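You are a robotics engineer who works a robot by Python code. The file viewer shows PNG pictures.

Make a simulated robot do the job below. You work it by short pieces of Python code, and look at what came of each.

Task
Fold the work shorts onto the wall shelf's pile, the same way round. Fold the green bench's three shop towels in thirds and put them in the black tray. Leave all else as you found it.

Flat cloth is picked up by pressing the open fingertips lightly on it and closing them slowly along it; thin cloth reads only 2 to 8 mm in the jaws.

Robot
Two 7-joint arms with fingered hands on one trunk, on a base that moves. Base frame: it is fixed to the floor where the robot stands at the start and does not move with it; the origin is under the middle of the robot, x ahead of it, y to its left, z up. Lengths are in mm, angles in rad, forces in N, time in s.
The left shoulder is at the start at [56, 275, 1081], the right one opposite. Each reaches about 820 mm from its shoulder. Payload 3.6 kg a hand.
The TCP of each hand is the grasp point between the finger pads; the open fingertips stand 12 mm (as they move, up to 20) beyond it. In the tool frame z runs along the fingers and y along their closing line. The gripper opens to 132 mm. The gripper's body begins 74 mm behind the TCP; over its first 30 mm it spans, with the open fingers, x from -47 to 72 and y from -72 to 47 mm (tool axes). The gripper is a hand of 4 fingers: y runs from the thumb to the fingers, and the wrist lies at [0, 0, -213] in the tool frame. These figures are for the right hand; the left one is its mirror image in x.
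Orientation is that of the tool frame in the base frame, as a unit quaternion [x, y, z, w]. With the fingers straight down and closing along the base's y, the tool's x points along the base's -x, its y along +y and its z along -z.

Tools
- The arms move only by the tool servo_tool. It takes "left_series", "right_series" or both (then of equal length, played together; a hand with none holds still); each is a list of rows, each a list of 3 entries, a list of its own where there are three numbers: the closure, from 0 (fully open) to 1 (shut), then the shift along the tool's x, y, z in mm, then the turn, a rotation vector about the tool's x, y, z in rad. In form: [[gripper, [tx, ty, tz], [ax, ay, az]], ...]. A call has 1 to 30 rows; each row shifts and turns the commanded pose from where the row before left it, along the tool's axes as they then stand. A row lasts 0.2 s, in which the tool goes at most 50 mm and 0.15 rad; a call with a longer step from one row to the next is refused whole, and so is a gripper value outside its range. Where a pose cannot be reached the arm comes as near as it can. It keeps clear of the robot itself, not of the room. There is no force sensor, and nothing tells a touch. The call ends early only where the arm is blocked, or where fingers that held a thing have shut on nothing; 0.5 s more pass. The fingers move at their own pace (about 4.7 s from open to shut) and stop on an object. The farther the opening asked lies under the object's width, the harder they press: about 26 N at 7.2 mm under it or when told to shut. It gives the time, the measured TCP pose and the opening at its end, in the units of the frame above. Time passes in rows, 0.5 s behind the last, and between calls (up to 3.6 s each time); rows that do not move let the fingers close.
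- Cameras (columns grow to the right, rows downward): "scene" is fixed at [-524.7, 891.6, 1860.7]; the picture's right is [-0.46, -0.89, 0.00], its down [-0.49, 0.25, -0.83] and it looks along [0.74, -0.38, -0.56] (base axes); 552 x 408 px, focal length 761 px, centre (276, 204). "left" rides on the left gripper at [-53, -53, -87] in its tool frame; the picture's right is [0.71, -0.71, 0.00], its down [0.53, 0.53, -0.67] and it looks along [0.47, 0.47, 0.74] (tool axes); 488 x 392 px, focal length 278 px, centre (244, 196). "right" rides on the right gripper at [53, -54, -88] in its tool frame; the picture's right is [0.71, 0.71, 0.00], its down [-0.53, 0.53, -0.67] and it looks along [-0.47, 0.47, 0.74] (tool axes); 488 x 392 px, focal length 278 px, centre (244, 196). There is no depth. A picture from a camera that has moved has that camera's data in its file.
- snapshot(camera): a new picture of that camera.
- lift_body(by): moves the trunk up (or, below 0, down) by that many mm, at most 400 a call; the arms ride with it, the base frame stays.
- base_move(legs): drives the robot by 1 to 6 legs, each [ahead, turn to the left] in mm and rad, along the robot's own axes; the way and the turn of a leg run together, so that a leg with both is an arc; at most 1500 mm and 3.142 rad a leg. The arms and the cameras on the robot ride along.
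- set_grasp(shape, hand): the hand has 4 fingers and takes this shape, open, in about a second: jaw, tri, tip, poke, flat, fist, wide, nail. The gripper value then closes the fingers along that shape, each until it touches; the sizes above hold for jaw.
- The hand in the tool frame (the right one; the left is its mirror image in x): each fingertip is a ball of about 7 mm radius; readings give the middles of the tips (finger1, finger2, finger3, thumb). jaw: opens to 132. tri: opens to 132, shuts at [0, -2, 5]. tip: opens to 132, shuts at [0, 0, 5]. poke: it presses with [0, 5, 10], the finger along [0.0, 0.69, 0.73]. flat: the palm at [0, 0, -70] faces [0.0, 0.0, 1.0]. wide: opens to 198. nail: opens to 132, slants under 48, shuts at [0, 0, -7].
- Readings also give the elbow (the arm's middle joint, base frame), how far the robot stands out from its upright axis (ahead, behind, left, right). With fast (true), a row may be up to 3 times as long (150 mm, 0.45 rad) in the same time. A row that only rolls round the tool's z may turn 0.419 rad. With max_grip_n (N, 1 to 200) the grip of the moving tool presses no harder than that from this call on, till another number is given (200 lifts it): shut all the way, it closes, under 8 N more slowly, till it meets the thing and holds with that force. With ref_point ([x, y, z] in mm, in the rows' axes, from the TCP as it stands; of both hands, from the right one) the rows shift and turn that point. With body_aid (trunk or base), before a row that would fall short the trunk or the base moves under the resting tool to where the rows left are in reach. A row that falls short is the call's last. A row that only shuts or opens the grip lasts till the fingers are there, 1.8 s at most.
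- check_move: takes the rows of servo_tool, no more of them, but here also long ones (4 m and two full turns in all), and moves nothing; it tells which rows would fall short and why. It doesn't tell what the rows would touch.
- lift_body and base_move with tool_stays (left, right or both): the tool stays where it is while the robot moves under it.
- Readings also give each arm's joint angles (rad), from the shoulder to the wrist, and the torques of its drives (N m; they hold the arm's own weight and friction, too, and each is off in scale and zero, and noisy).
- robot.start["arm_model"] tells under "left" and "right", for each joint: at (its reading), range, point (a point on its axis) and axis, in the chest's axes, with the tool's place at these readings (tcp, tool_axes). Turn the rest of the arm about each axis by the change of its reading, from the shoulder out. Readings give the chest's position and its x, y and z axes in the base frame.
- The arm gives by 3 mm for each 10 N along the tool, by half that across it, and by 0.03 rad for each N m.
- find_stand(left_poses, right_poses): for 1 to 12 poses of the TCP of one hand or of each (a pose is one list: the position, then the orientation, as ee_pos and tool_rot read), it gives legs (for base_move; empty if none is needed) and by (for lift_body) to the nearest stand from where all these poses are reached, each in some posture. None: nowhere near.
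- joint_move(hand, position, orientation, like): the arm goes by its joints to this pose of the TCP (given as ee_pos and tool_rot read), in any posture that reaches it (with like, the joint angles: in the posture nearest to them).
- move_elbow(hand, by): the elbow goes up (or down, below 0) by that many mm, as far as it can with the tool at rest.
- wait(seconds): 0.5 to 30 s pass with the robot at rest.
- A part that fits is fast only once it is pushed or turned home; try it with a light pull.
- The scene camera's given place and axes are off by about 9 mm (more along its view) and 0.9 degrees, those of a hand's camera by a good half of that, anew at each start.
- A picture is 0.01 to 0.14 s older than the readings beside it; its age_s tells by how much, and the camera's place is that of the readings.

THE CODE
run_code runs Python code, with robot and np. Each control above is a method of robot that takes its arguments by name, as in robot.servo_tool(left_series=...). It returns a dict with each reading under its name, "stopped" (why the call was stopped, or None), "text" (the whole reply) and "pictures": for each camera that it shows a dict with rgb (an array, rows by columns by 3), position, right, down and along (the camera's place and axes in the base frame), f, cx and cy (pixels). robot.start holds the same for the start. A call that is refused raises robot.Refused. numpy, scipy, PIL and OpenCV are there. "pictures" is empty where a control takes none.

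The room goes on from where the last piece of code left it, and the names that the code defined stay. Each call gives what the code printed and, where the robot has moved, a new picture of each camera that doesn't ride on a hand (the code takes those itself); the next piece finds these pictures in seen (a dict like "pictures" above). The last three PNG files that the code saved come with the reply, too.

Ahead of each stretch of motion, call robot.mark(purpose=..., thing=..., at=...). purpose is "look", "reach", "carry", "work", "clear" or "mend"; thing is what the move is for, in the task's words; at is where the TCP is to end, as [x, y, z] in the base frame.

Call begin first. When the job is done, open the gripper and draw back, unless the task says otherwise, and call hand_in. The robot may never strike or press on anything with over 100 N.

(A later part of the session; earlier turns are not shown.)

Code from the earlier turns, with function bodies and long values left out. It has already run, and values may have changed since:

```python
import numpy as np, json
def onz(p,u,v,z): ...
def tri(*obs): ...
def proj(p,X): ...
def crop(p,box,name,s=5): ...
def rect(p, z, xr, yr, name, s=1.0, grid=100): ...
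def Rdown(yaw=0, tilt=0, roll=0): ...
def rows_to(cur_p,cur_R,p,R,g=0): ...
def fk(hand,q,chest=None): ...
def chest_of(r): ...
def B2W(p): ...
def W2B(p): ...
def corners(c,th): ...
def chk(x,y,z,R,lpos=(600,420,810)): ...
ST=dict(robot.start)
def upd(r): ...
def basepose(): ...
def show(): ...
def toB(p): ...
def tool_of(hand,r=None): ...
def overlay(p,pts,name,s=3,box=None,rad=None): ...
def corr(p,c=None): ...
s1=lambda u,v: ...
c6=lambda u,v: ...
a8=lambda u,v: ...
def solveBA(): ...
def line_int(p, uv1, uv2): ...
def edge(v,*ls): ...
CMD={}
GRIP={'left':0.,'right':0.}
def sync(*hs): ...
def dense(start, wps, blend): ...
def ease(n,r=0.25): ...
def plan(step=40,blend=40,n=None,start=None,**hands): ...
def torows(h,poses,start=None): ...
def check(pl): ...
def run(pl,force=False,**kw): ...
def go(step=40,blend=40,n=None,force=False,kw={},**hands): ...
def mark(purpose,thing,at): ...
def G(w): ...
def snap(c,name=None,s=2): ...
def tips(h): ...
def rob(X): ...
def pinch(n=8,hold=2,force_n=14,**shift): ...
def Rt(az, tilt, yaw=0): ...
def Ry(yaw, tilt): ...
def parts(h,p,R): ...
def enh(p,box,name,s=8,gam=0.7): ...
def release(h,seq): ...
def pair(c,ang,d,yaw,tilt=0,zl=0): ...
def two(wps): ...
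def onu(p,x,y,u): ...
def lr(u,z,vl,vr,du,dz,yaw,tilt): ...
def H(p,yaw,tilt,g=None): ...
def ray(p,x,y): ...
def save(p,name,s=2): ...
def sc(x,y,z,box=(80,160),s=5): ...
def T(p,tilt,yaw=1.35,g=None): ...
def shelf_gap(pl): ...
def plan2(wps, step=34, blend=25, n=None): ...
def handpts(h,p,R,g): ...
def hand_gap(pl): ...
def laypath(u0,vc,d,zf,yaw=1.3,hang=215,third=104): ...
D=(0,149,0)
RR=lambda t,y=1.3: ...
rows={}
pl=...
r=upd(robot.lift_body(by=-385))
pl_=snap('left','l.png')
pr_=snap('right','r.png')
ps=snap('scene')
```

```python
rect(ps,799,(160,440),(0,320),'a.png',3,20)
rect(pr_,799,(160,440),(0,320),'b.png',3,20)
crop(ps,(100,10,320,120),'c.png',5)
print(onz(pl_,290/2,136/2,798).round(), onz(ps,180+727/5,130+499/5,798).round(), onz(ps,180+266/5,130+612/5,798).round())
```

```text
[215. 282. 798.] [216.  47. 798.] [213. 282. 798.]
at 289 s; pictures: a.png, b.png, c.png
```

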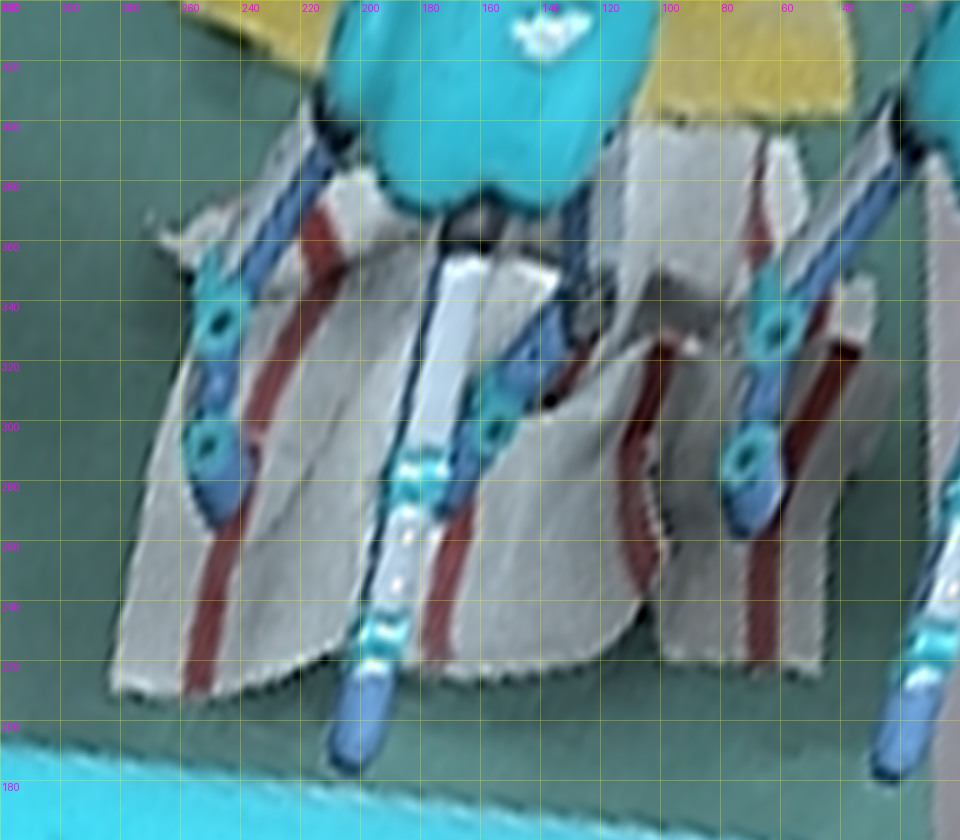

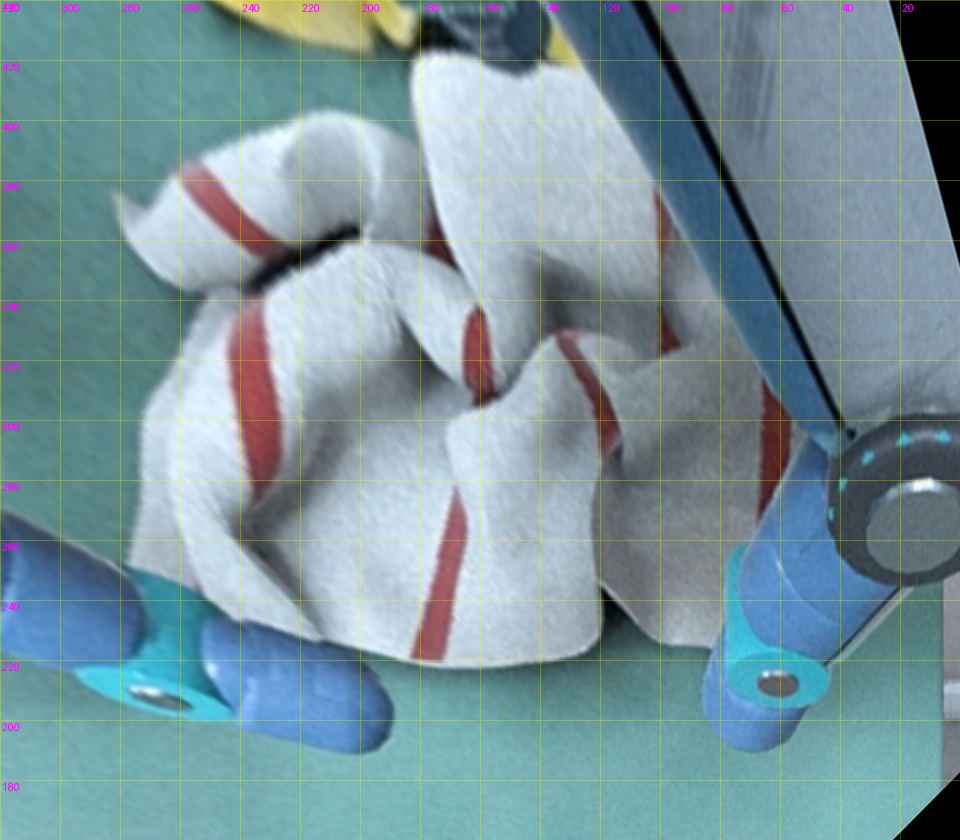

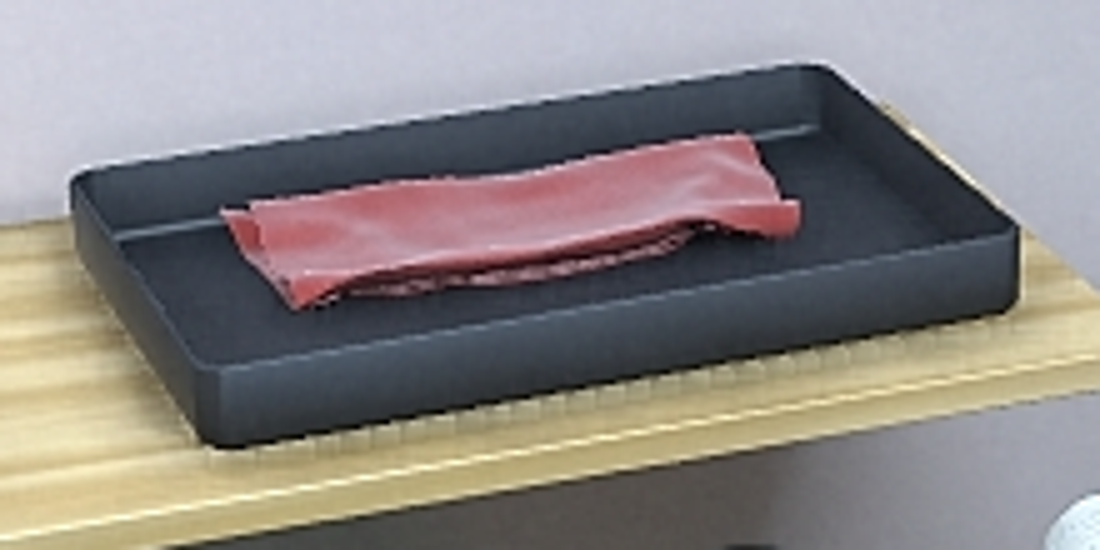

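```python
def pinch2(force_n=15,dw=4.2,**shift):
    goal={h:(CMD[h][0].copy(),CMD[h][0]+np.array(s,float),CMD[h][1]) for h,s in shift.items()}
    w0={h:(1-GRIP[h])*132 for h in shift}
    for k in range(3):
        w={h:(w0[h] if k==0 else min(ST[h+'_width'],w0[h])) for h in shift}
        if k and all(x<15 for x in w.values()): w={h:0 for h in w}
        n=max(int(np.ceil(max(w.values())/dw)),1); pl={}
        for h,(a,b,R) in goal.items():
            ws=([w[h]] if k else [])+[w[h]*(1-(i+1)/n) for i in range(n)]+[0,0]
            pl[h]=[(a+(b-a)*(1-x/w0[h]),R,G(x)) for x in ws]
        try: return run(pl,force=True,max_grip_n=force_n)
        except RuntimeError: print('resume')
def shelf_gap(pl):
    m=1e9
    for h in pl:
        for x in pl[h]:
            P,rad=handpts(h,*x); du=np.maximum(285-P[:,0],0); dz=np.maximum(np.maximum(1140-P[:,2],P[:,2]-1158),0); m=min(m,(np.hypot(du,dz)-rad).min())
    return round(m)
Rl=Rt(0,0.09,0)
mark('reach','white shop towel',[228,241,807])
pl=plan(step=26,blend=20,left=[([226,241,858],Rl,G(48)),([228,241,806.3],Rl,G(48))],right=[([180,86,880],Ry(0,0),G(52))])
print(len(pl['left']),shelf_gap(pl),hand_gap(pl)); run(pl)
print(tips('left').round(1)); pl_=snap('left','l.png')
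```

```text
7 60 [17, 22, 32, 43, 48, 44, 43]
left at [227.4 241.  809.8] err [-0.6  0.   3.5] rot 0.004 w 49.3
right at [180.1  86.2 879.1] err [ 0.1  0.2 -0.9] rot 0.003 w 49.6
[[321.1 241.1 826.3]
 [227.8 271.9 805. ]
 [134.9 240.3 805.5]
 [227.9 210.1 804.7]]
at 291 s; pictures: scene, l.png
```

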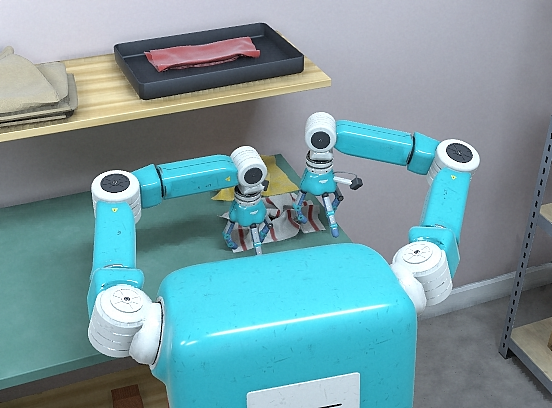

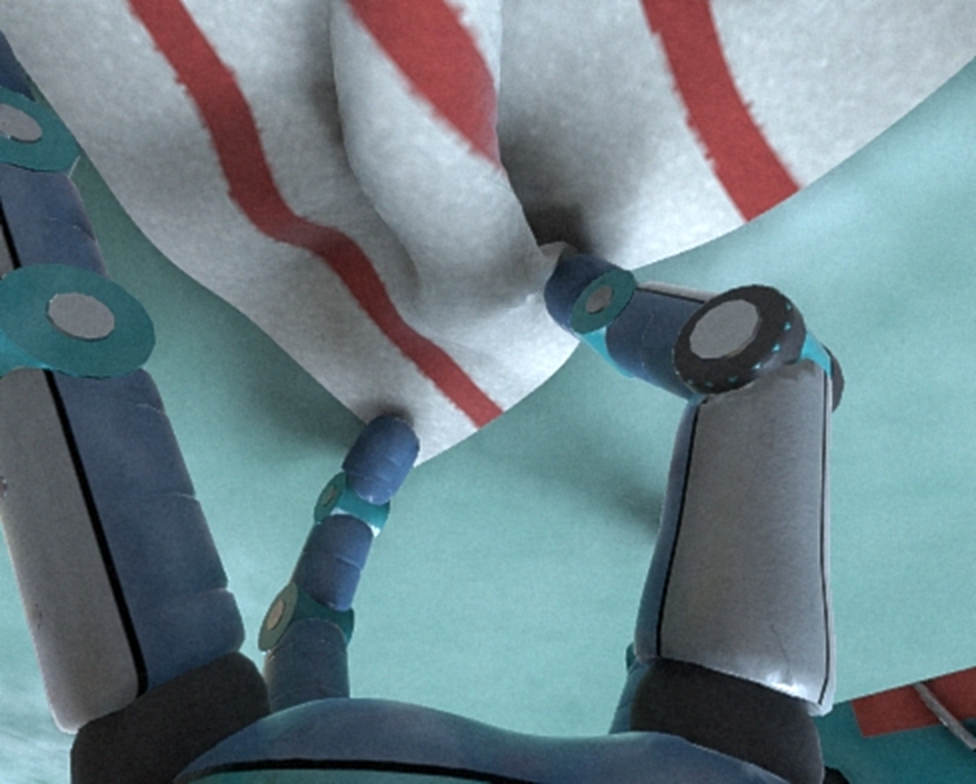

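```python
pinch2(left=[0,0,1.5])
print(tips('left').round(1)); pl_=snap('left','l.png')
```

```text
left at [227.3 240.8 807.5] err [-0.7 -0.2 -0.3] rot 0.008 w 13.7
[[304.6 240.9 810.3]
 [227.8 247.  806.2]
 [144.9 241.  801.8]
 [226.7 233.9 805.6]]
at 296 s; pictures: scene, l.png
```

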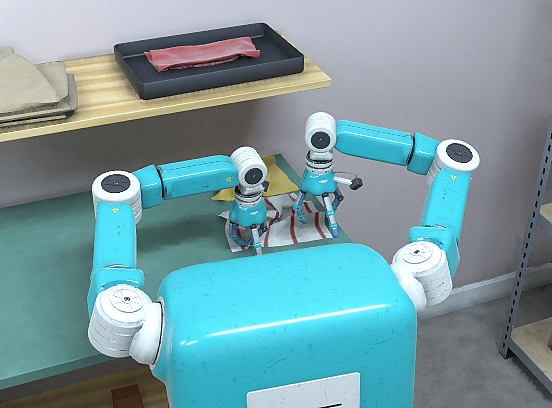

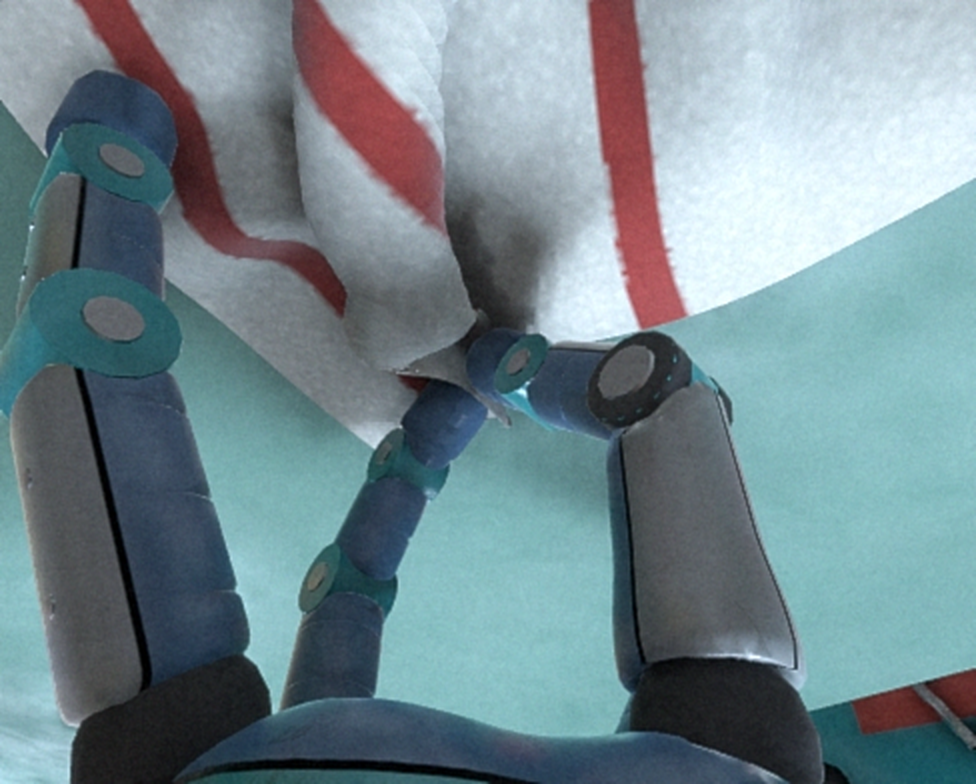

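```python
mark('work','white shop towel',[240,350,862])
pl=plan(step=26,blend=20,left=[([229,250,846],Rl,1.0),([240,350,862],Rl,1.0)],right=[([185,120,868],Ry(0,0),G(52))])
print(len(pl['left']),shelf_gap(pl),hand_gap(pl)); run(pl)
pl_=snap('left','l.png'); pr_=snap('right','r.png'); ps=snap('scene'); crop(ps,(160,140,360,280),'c2.png',5)
```

```text
7 44 [44, 51, 63, 79, 96, 112, 120]
left at [239.8 350.7 860. ] err [-0.2  0.7 -2. ] rot 0.004 w 13.2
right at [185.7 119.8 866.5] err [ 0.7 -0.2 -1.5] rot 0.005 w 49.6
at 299 s; pictures: scene, l.png, r.png, c2.png
```

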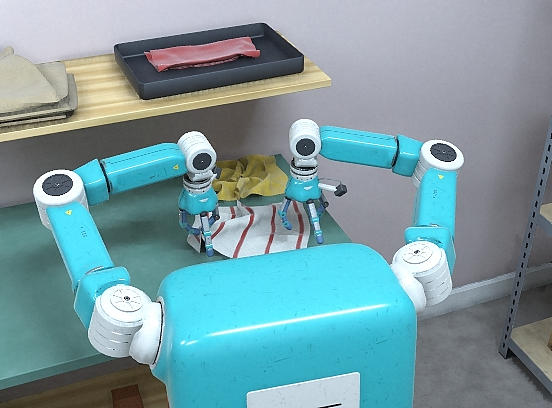

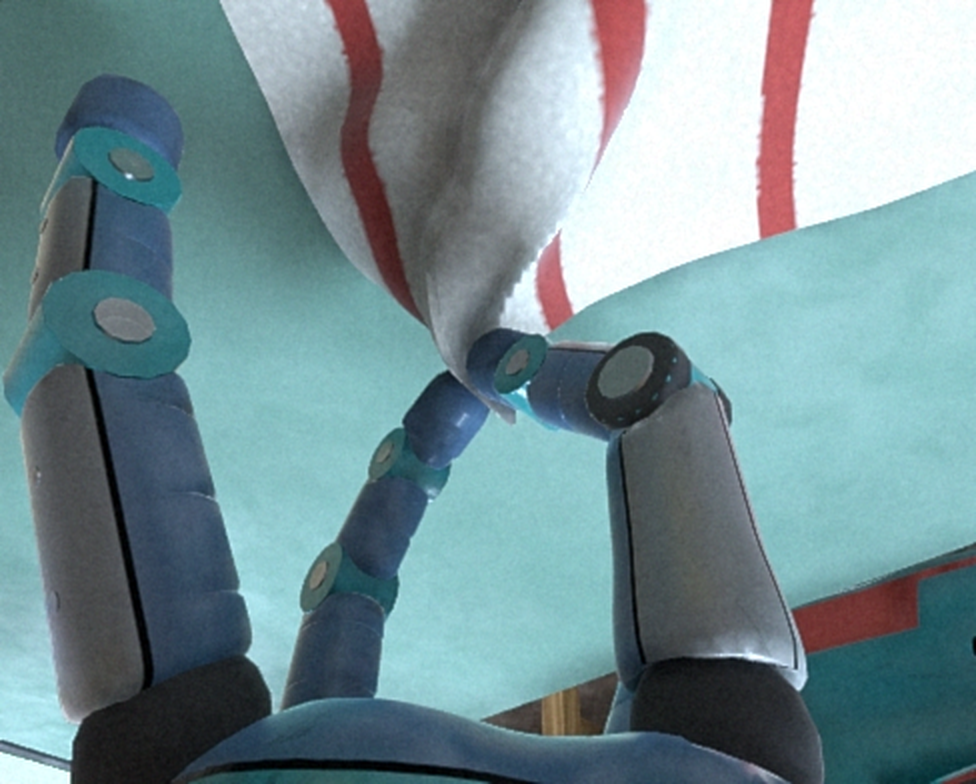

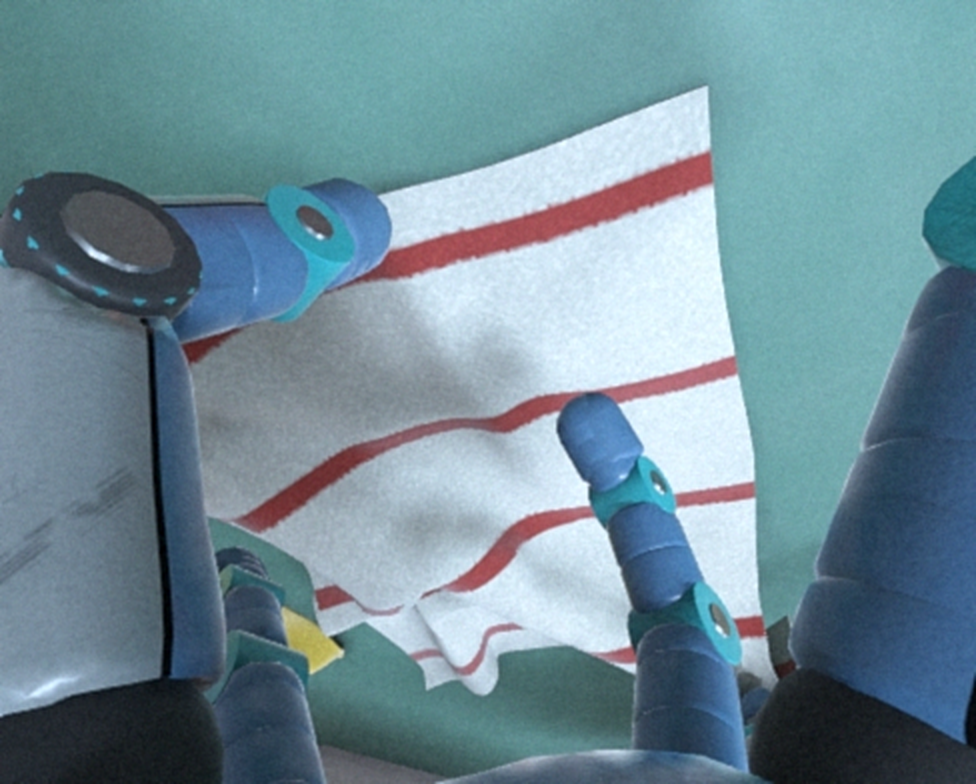

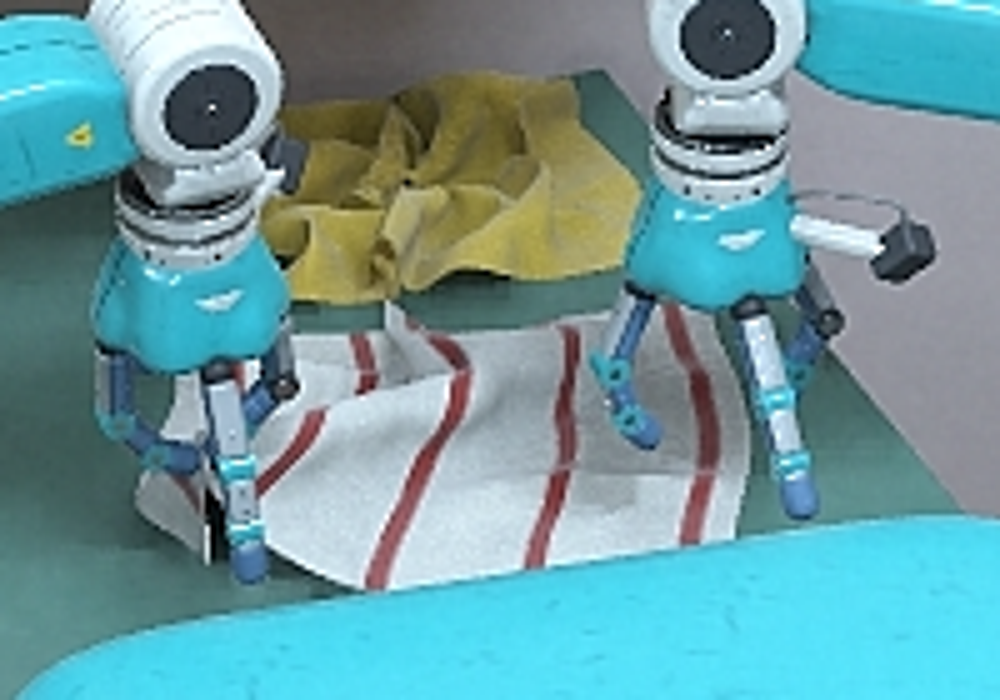

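```python
rect(ps,799,(60,440),(20,440),'a.png',2.4,20)
rect(pr_,799,(60,440),(20,440),'b.png',2.4,20)
rect(pl_,799,(60,440),(20,440),'c.png',2.4,20)
print(pl_['position'].round(),pr_['position'].round())
```

```text
[287. 291. 954.] [140.  74. 948.]
at 299 s; pictures: a.png, b.png, c.png
```

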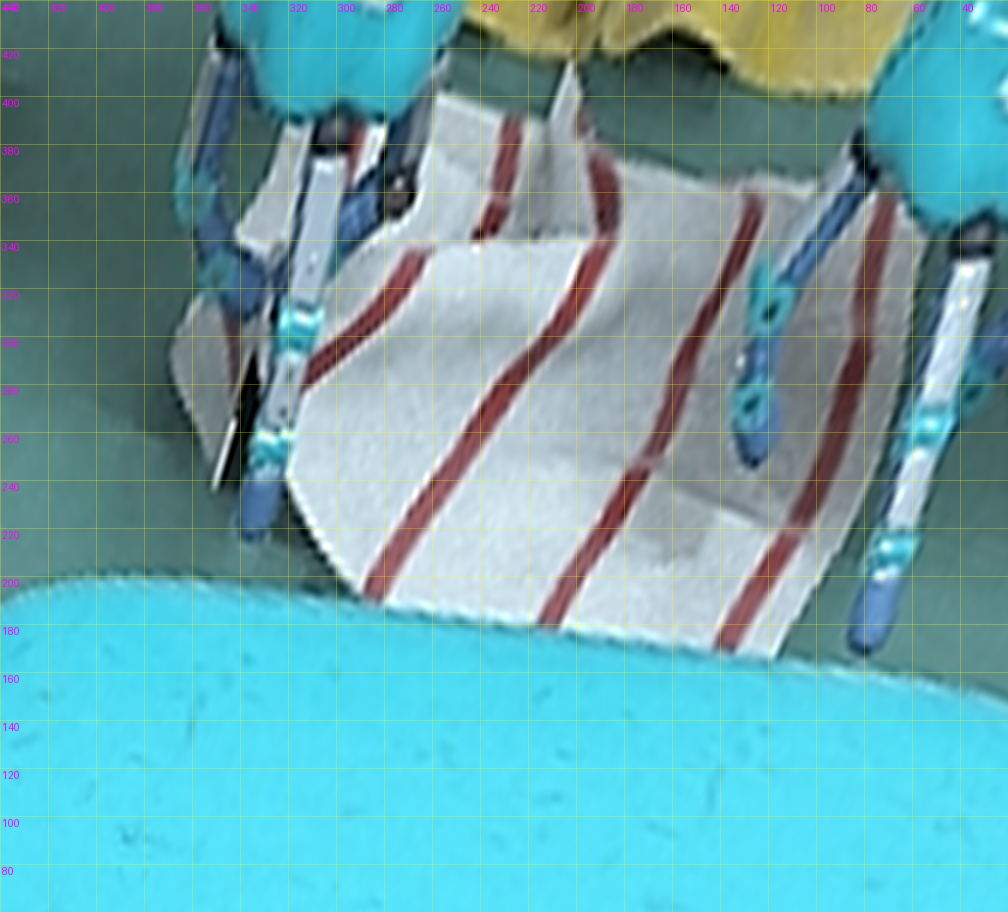

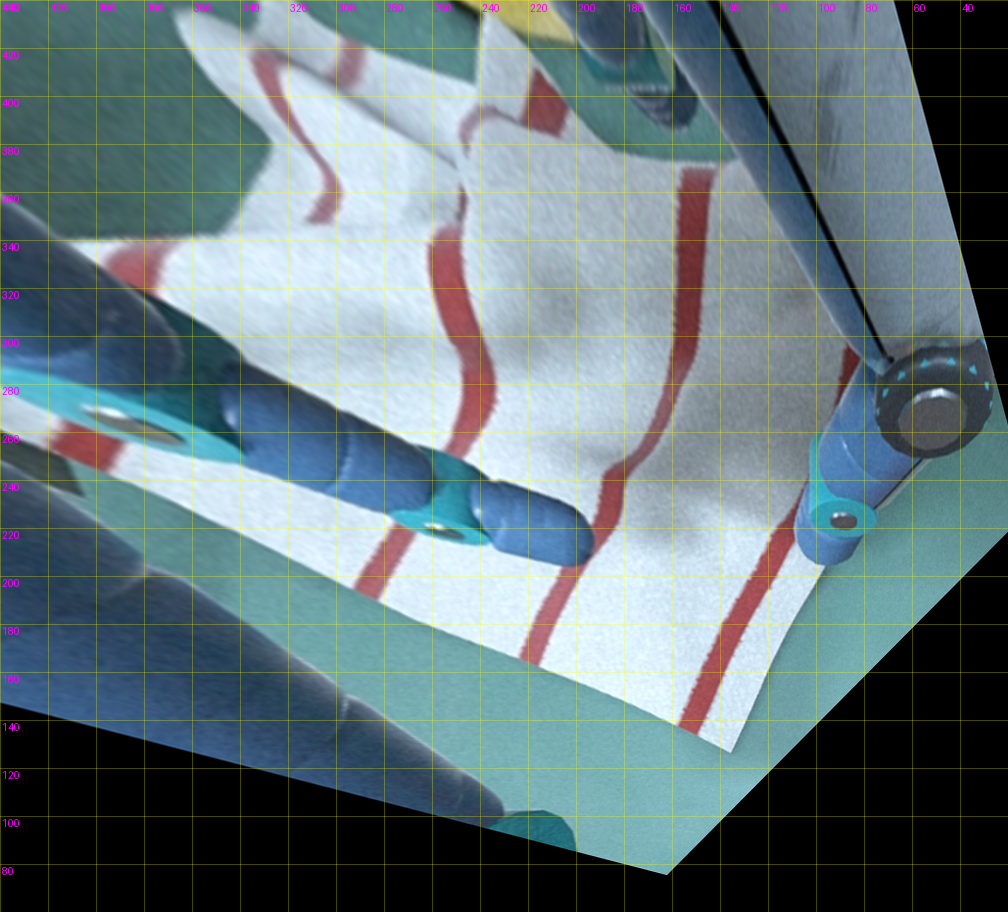

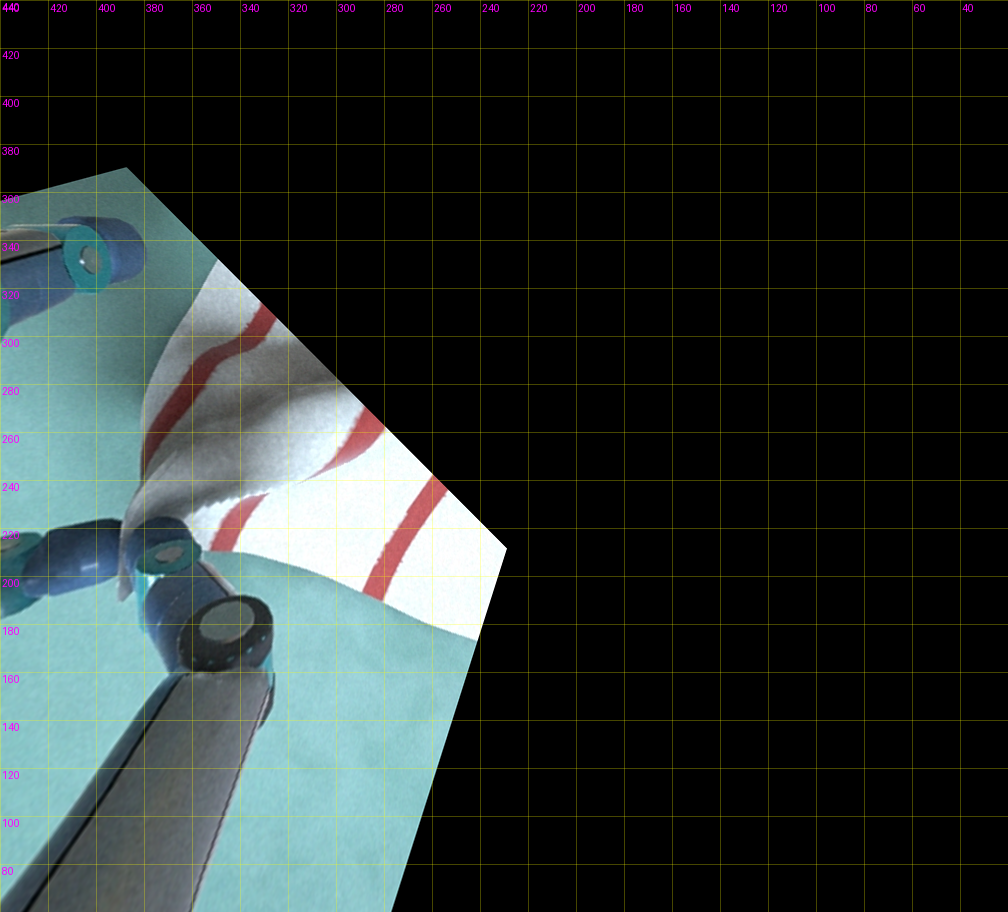

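```python
from scipy import ndimage as ndi
def redmask(p):
    a=p['rgb'].astype(float); return np.clip((a[...,0]-(a[...,1]+a[...,2])/2)/(a.sum(-1)/3+10),0,1)
def sample(p,M,X):
    D=X-p['position']; zz=D@p['along']; U=p['cx']+p['f']*(D@p['right'])/zz-.5; V=p['cy']+p['f']*(D@p['down'])/zz-.5
    return ndi.map_coordinates(M,[V,U],order=1,mode='constant')
Ms,Mr=redmask(ps),redmask(pr_)
for u in range(160,385,15):
    vv,zz=np.meshgrid(np.arange(40,320,1.),np.arange(796,845,1.),indexing='ij')
    X=np.stack([np.full(vv.size,u),vv.ravel(),zz.ravel()],1)
    S=(sample(ps,Ms,X)*sample(pr_,Mr,X)).reshape(vv.shape); S=ndi.gaussian_filter(S,1.5)
    lab,n=ndi.label(S>0.09); o=[]
    for i in range(1,n+1):
        w=S*(lab==i); o.append((int((w*vv).sum()/w.sum()),int((w*zz).sum()/w.sum())))
    print(u,o)
crop(ps,(215,185,320,265),'a.png',9)
print([ (j['range']) for j in robot.start['arm_model']['left']['joints']] if 'joints' in robot.start['arm_model']['left'] else robot.start['arm_model']['left'].keys())
```

```text
160 [(139, 811)]
175 [(132, 806)]
190 [(124, 805), (206, 800)]
205 [(116, 804), (277, 800)]
220 [(109, 805), (112, 796), (185, 802)]
235 [(180, 802)]
250 [(244, 803)]
265 [(234, 805)]
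280 [(86, 805), (156, 802), (211, 831)]
295 [(151, 804)]
310 [(141, 817)]
325 [(138, 817)]
340 []
355 []
370 []
dict_keys(['at', 'range', 'point', 'axis', 'slides', 'tcp', 'tool_axes'])
at 299 s; pictures: a.png
```

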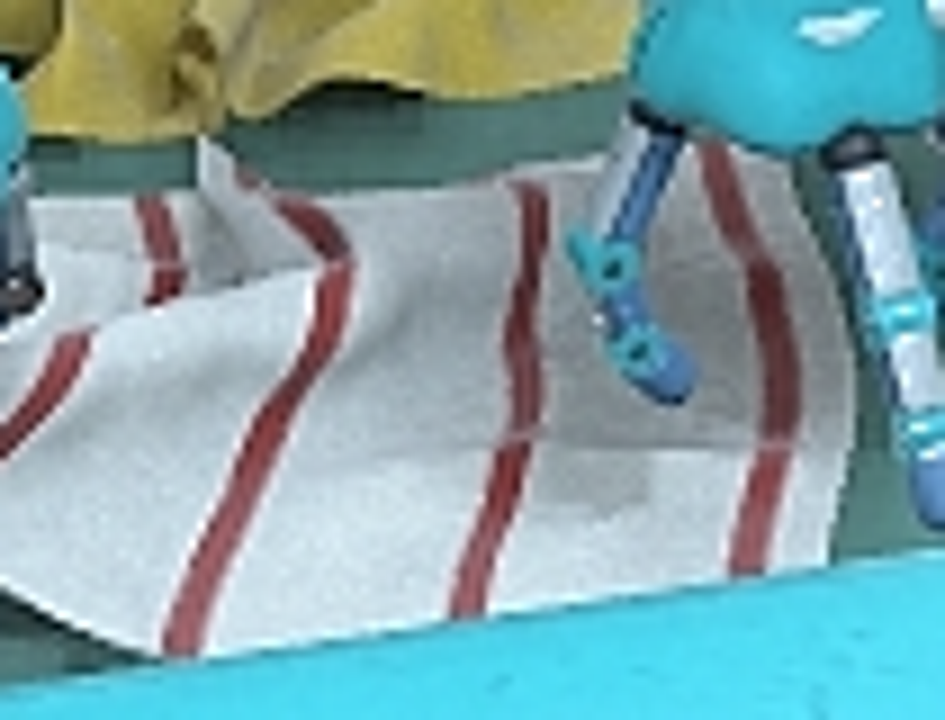

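```python
Rr=Rt(-0.4,0.04,-0.4)
mark('reach','white shop towel',[156,170,810])
pl=plan(step=24,blend=15,right=[([157,168,848],Rr,G(52)),([156,170.5,809],Rr,G(52))])
run(pl); print(tips('right').round(1)); pr_=snap('right','r0.png')
```

```text
right at [156.6 171.2 813.9] err [0.6 0.7 4.9] rot 0.005 w 52.6
[[ 68.4 209.4 818.4]
 [168.5 199.5 809.4]
 [242.2 135.  824.3]
 [144.5 140.7 809.1]]
at 301 s; pictures: scene, r0.png
```

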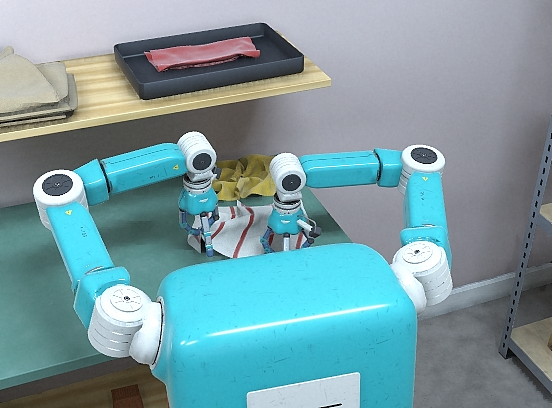

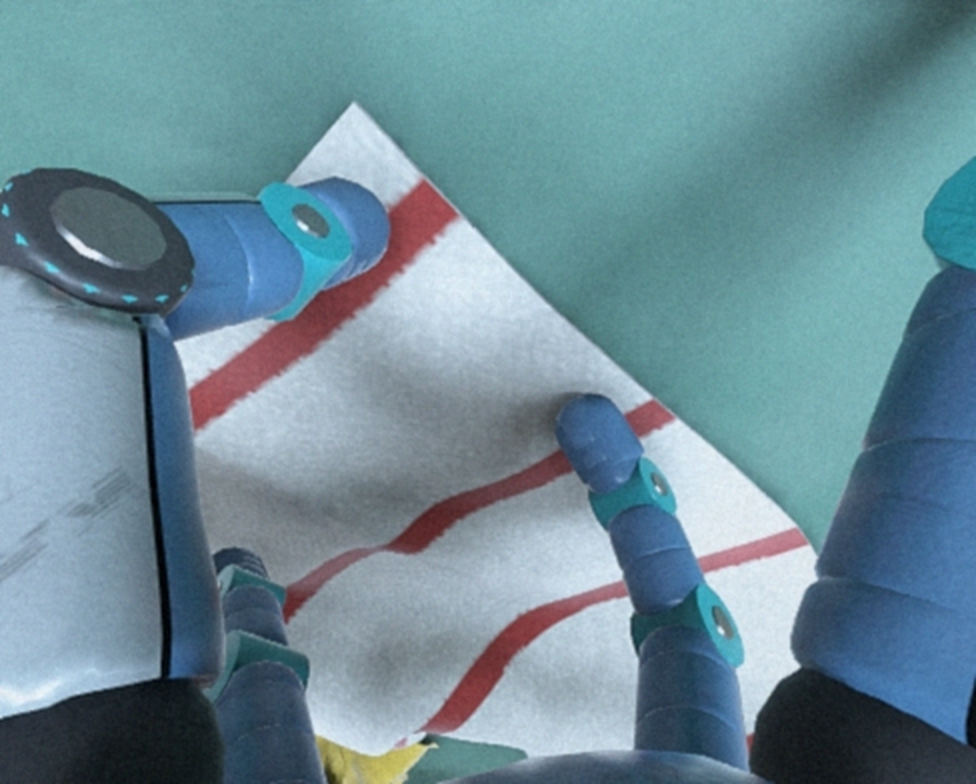

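```python
pinch2(right=[3,8,2])
pr_=snap('right','r.png')
```

```text
right at [160.  178.3 811.4] err [ 1.  -0.2  0.4] rot 0.006 w 12.9
at 308 s; pictures: scene, r.png
```

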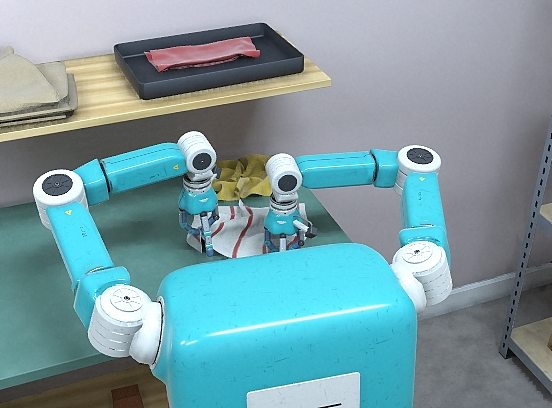

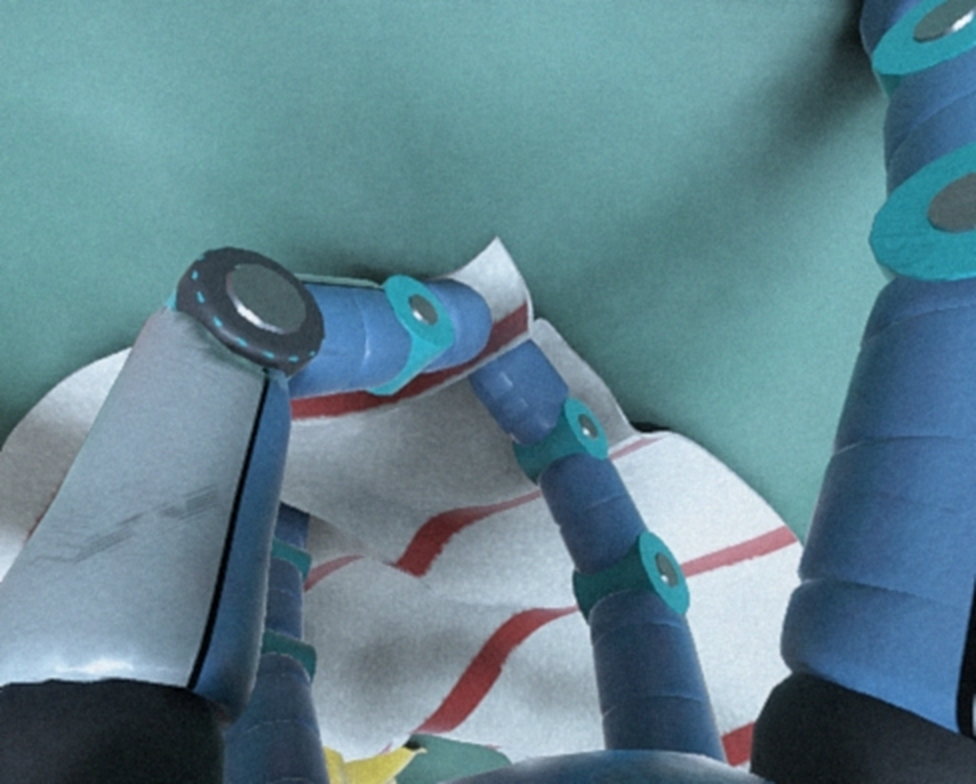

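```python
W=[((203,268,875),(60,195,25),Rt(0,0.2,0),Rt(0,0.2,-0.25),None),((220,278,960),(15,216,0),Rt(0,0.65,0),Rt(0,0.65,0),None),((245,284,1056),(0,224,0),Rt(0,1.0,0),None,None)]
pl=plan2(W); print(len(pl['left']),check(pl),shelf_gap(pl),hand_gap(pl))
```

```text
12 every row is in reach 10 [95, 100, 107, 109, 110, 108, 106, 106, 106, 107, 107, 108]
at 312 s; pictures: scene
```

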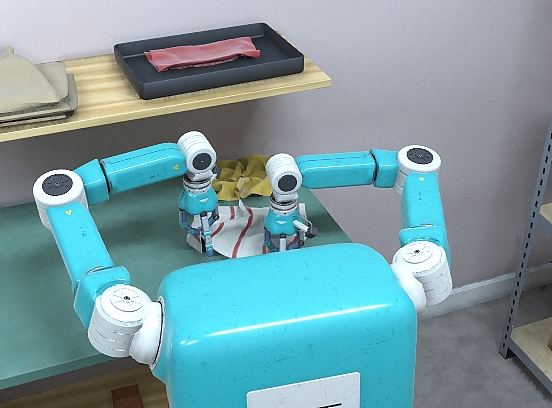

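```python
W[-1]=((238,284,1050),(0,224,0),Rt(0,1.0,0),None,None)
pl=plan2(W); print(len(pl['left']),shelf_gap(pl))
mark('work','white shop towel',[238,284,1050])
run(pl)
pl_=snap('left','l.png'); pr_=snap('right','r.png'); ps=snap('scene'); crop(ps,(130,90,370,290),'c2.png',4)
```

```text
12 18
left at [ 237.9  396.7 1048.2] err [-0.1  0.7 -1.8] rot 0.006 w 11.2
right at [ 240.2  172.4 1049.6] err [ 2.2  0.4 -0.4] rot 0.006 w 12.6
at 316 s; pictures: scene, l.png, r.png, c2.png
```

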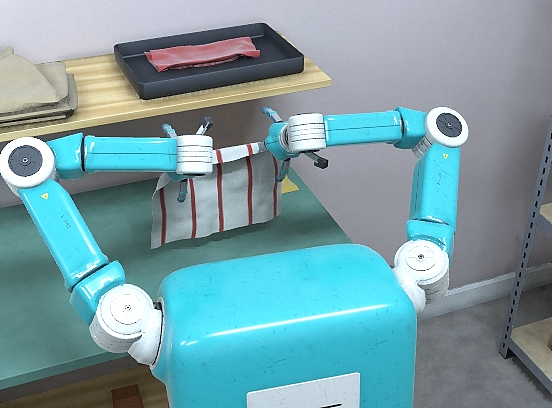

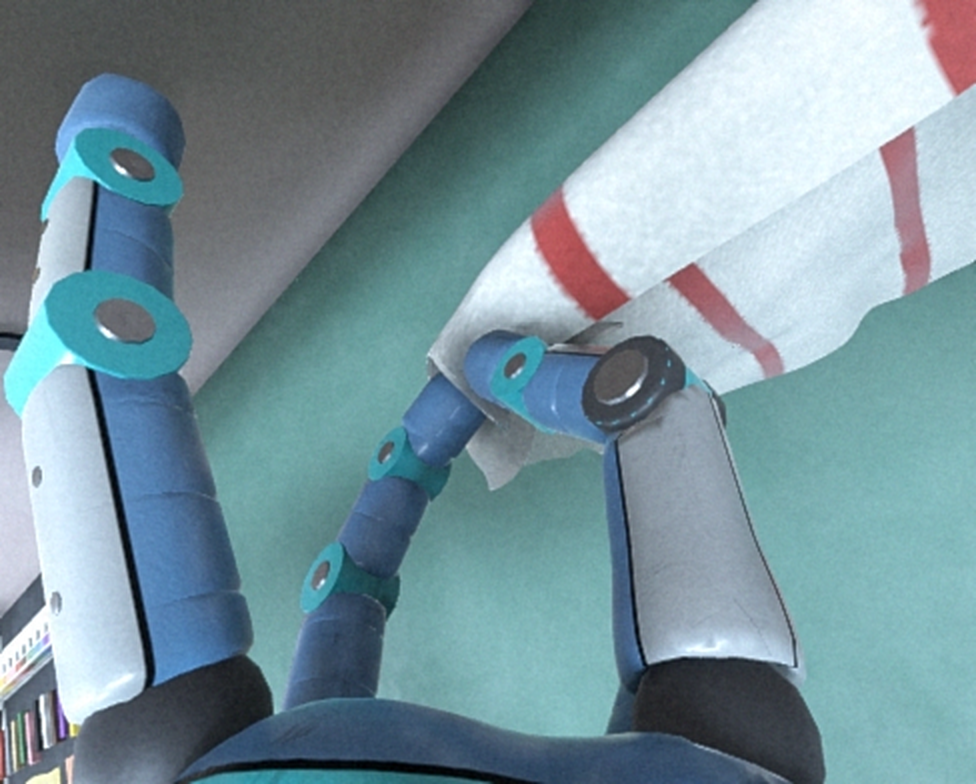

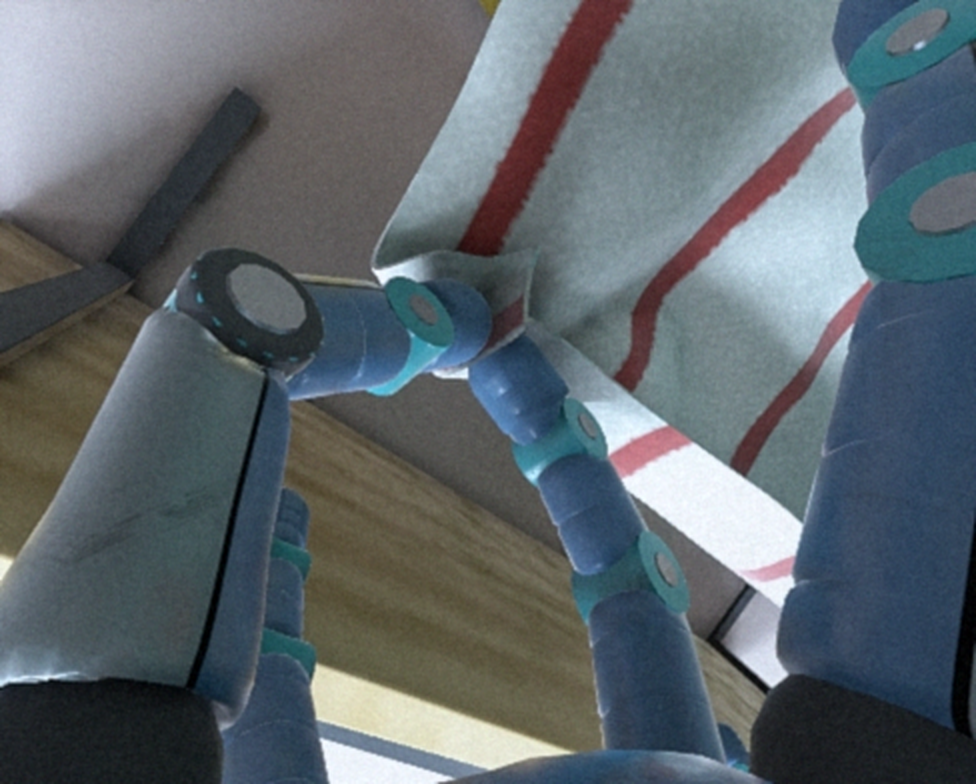

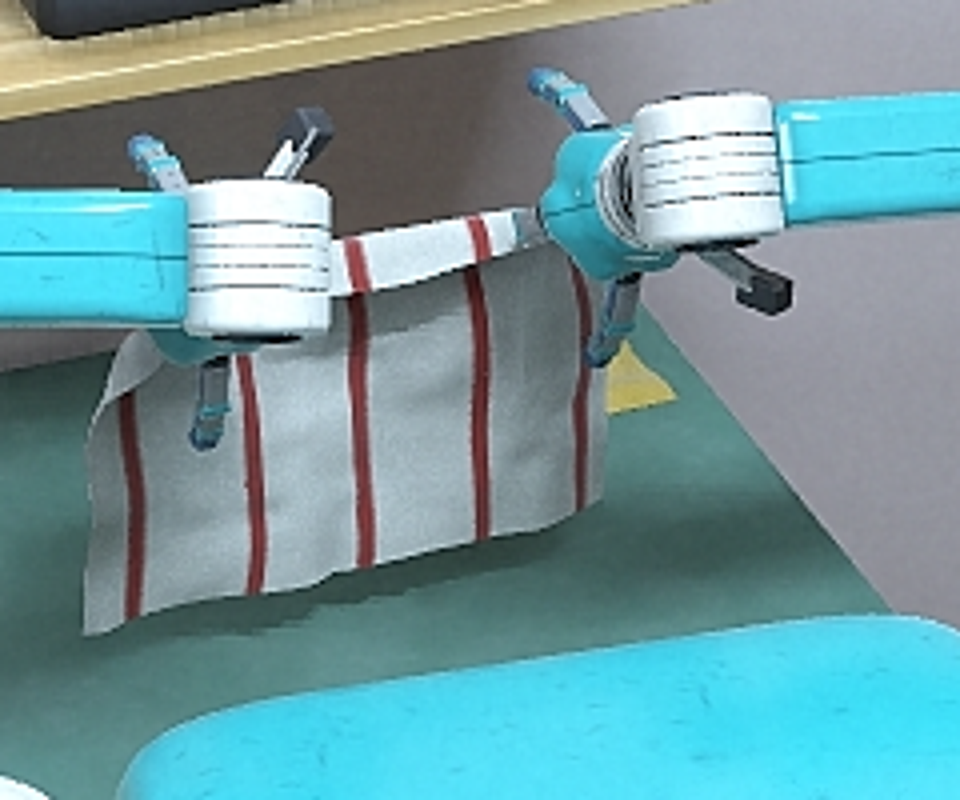

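```python
print(tri((ps,130+83/4,90+636/4),(pl_,493/2,489/2)))
print('s4',tri((ps,130+255/4,90+594/4),(pl_,773/2,375/2)))
print('s3',tri((ps,130+365/4,90+567/4),(pl_,915/2,290/2)))
for x,y in [(83,636),(131,619),(255,594),(365,567),(482,540),(580,511),(602,498)]: print(onu(ps,130+x/4,90+y/4,265).round())
```

```text
(array([242.3, 489.3, 870.8]), [34.1, 34.1])
s4 (array([248. , 364.1, 835.7]), [0.4, 0.4])
s3 (array([249.3, 297.1, 836.1]), [0.3, 0.3])
[265. 461. 820.]
[265. 433. 825.]
[265. 360. 823.]
[265. 293. 824.]
[265. 220. 825.]
[265. 158. 830.]
[265. 144. 836.]
at 316 s; pictures: none, as the robot has not moved
```

```python
D2=(0,226,0)
W=[((282,284,1026),D2,Rt(0,0.95,0),None,None),((165,284,912),D2,Rt(0,0.45,0),None,None),((75,284,836),D2,Rt(0,0.05,0),None,None),((50,284,822),D2,Rt(0,0,0),None,None)]
pl=plan2(W,step=28,blend=12); print(len(pl['left']),check(pl),shelf_gap(pl))
mark('work','white shop towel',[50,284,822])
run(pl)
pl_=snap('left','l.png'); pr_=snap('right','r.png'); ps=snap('scene'); rect(ps,799,(100,400),(100,520),'a.png',2.4,20)
```

```text
16 every row is in reach 19
left at [ 49.3 396.9 820.7] err [-0.7 -0.1 -1.3] rot 0.004 w 11.2
right at [ 51.1 172.2 821.5] err [ 1.1  1.2 -0.5] rot 0.004 w 12.6
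at 321 s; pictures: scene, l.png, r.png, a.png
```

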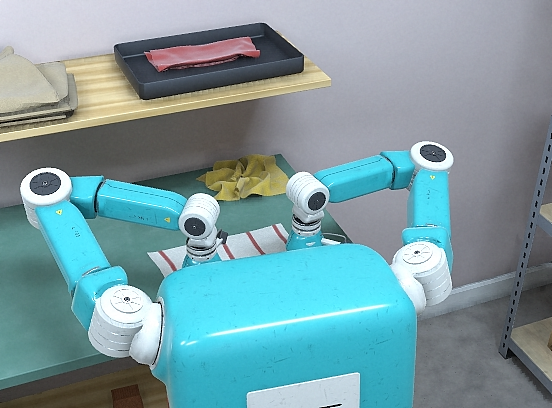

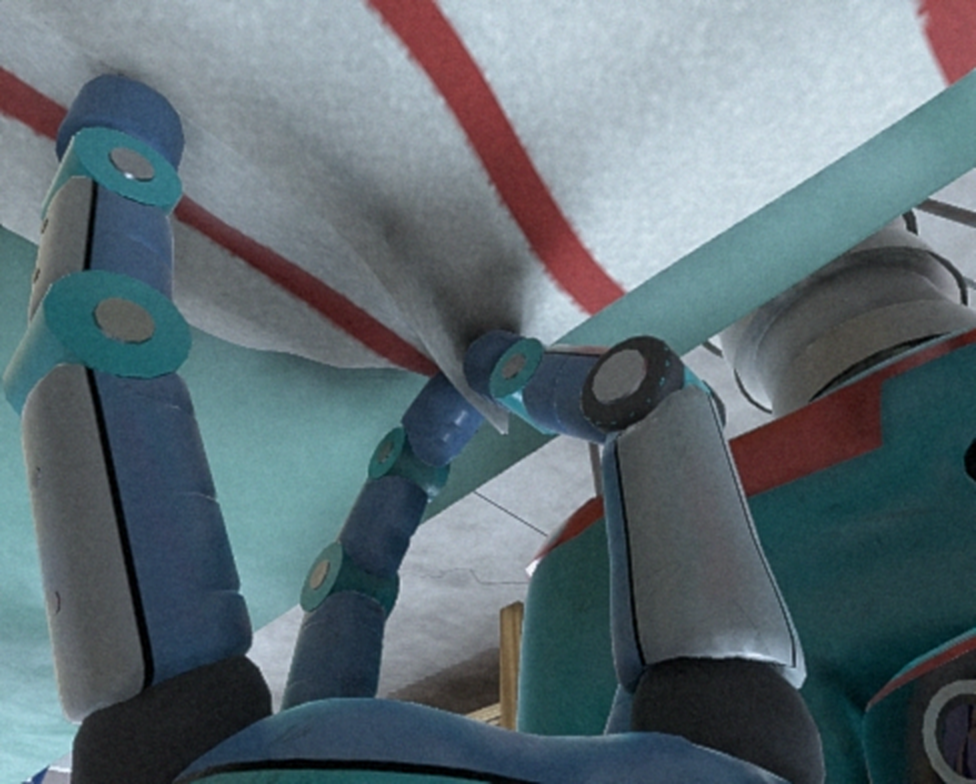

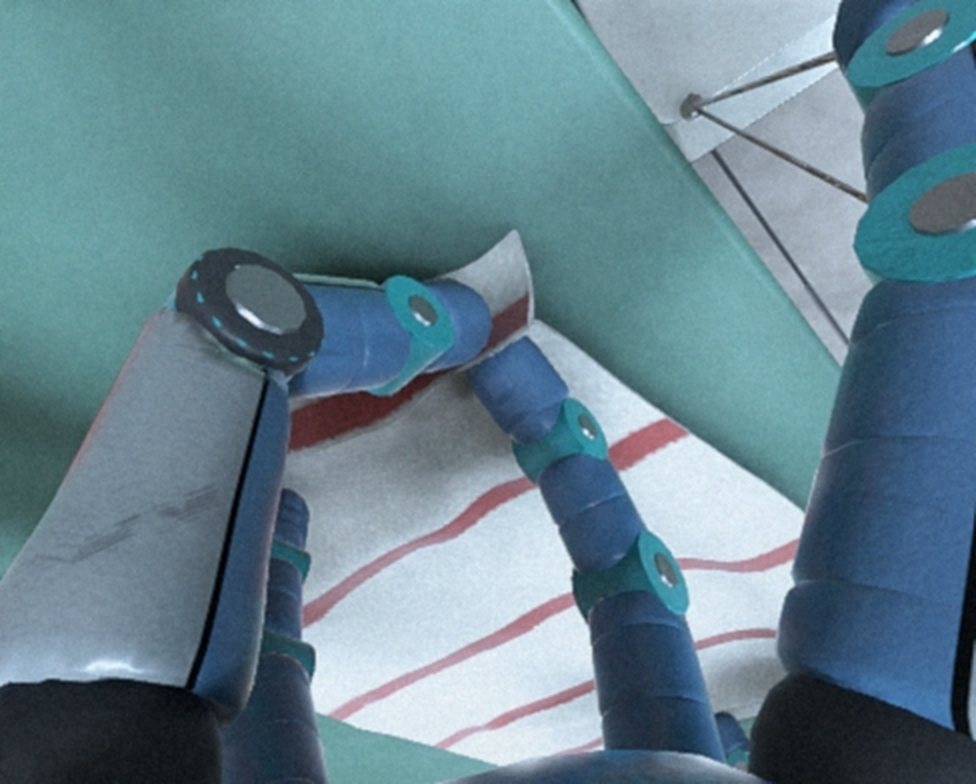

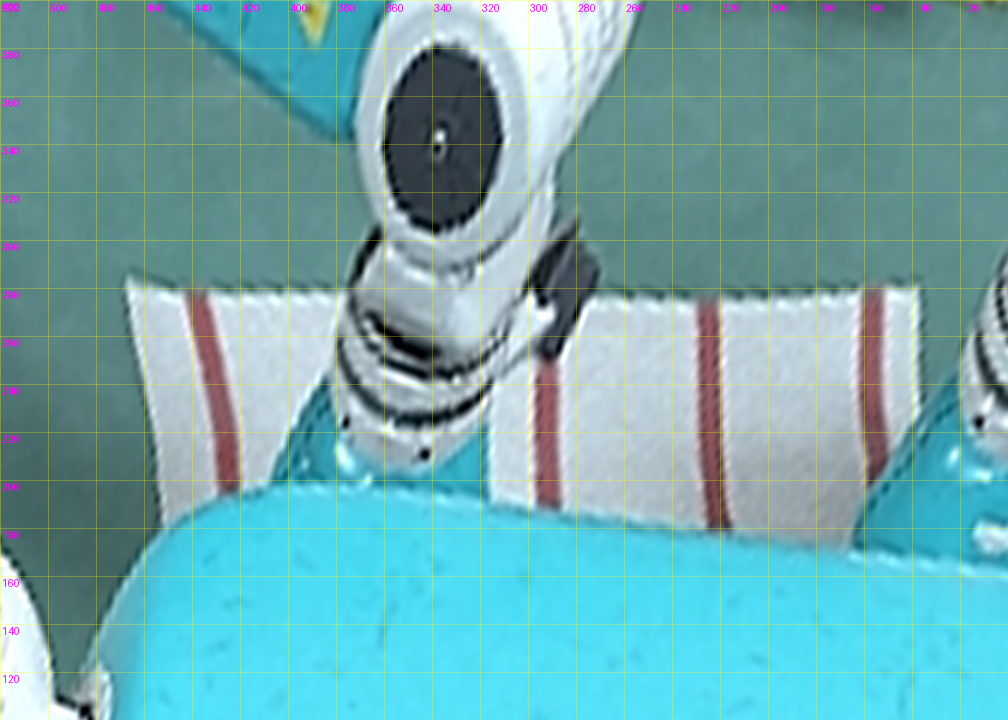

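```python
def chain(rows,**kw):
    sv=(dict(CMD),dict(GRIP))
    for h in rows: CMD[h]=rows[h][-1][:2]; GRIP[h]=rows[h][-1][2]
    try: p2=plan(**kw)
    finally: CMD.update(sv[0]); GRIP.update(sv[1])
    return {h:rows[h]+p2[h] for h in rows}
rows={'left':release('left',[((0,0,6),4),((0,0,14),14),((0,1,22),26),((0,2,30),36)]),'right':release('right',[((0,0,0),10),((0,0,4),20),((0,0,12),30),((0,0,24),38)])}
Ry0=Ry(-0.2,0)
pl=chain(rows,step=36,blend=25,left=[([150,400,866],Ry(-0.1,0),G(50)),([236,358,862],Ry0,G(56))],right=[([62,240,868],Ry(-0.1,0),G(50)),([80,352,866],Ry0,G(56))])
print(len(pl['left']),check(pl),shelf_gap(pl),hand_gap(pl))
```

```text
11 every row is in reach 33 [109, 109, 105, 97, 82, 55, 46, 45, 16, 25, 19]
at 321 s; pictures: scene
```

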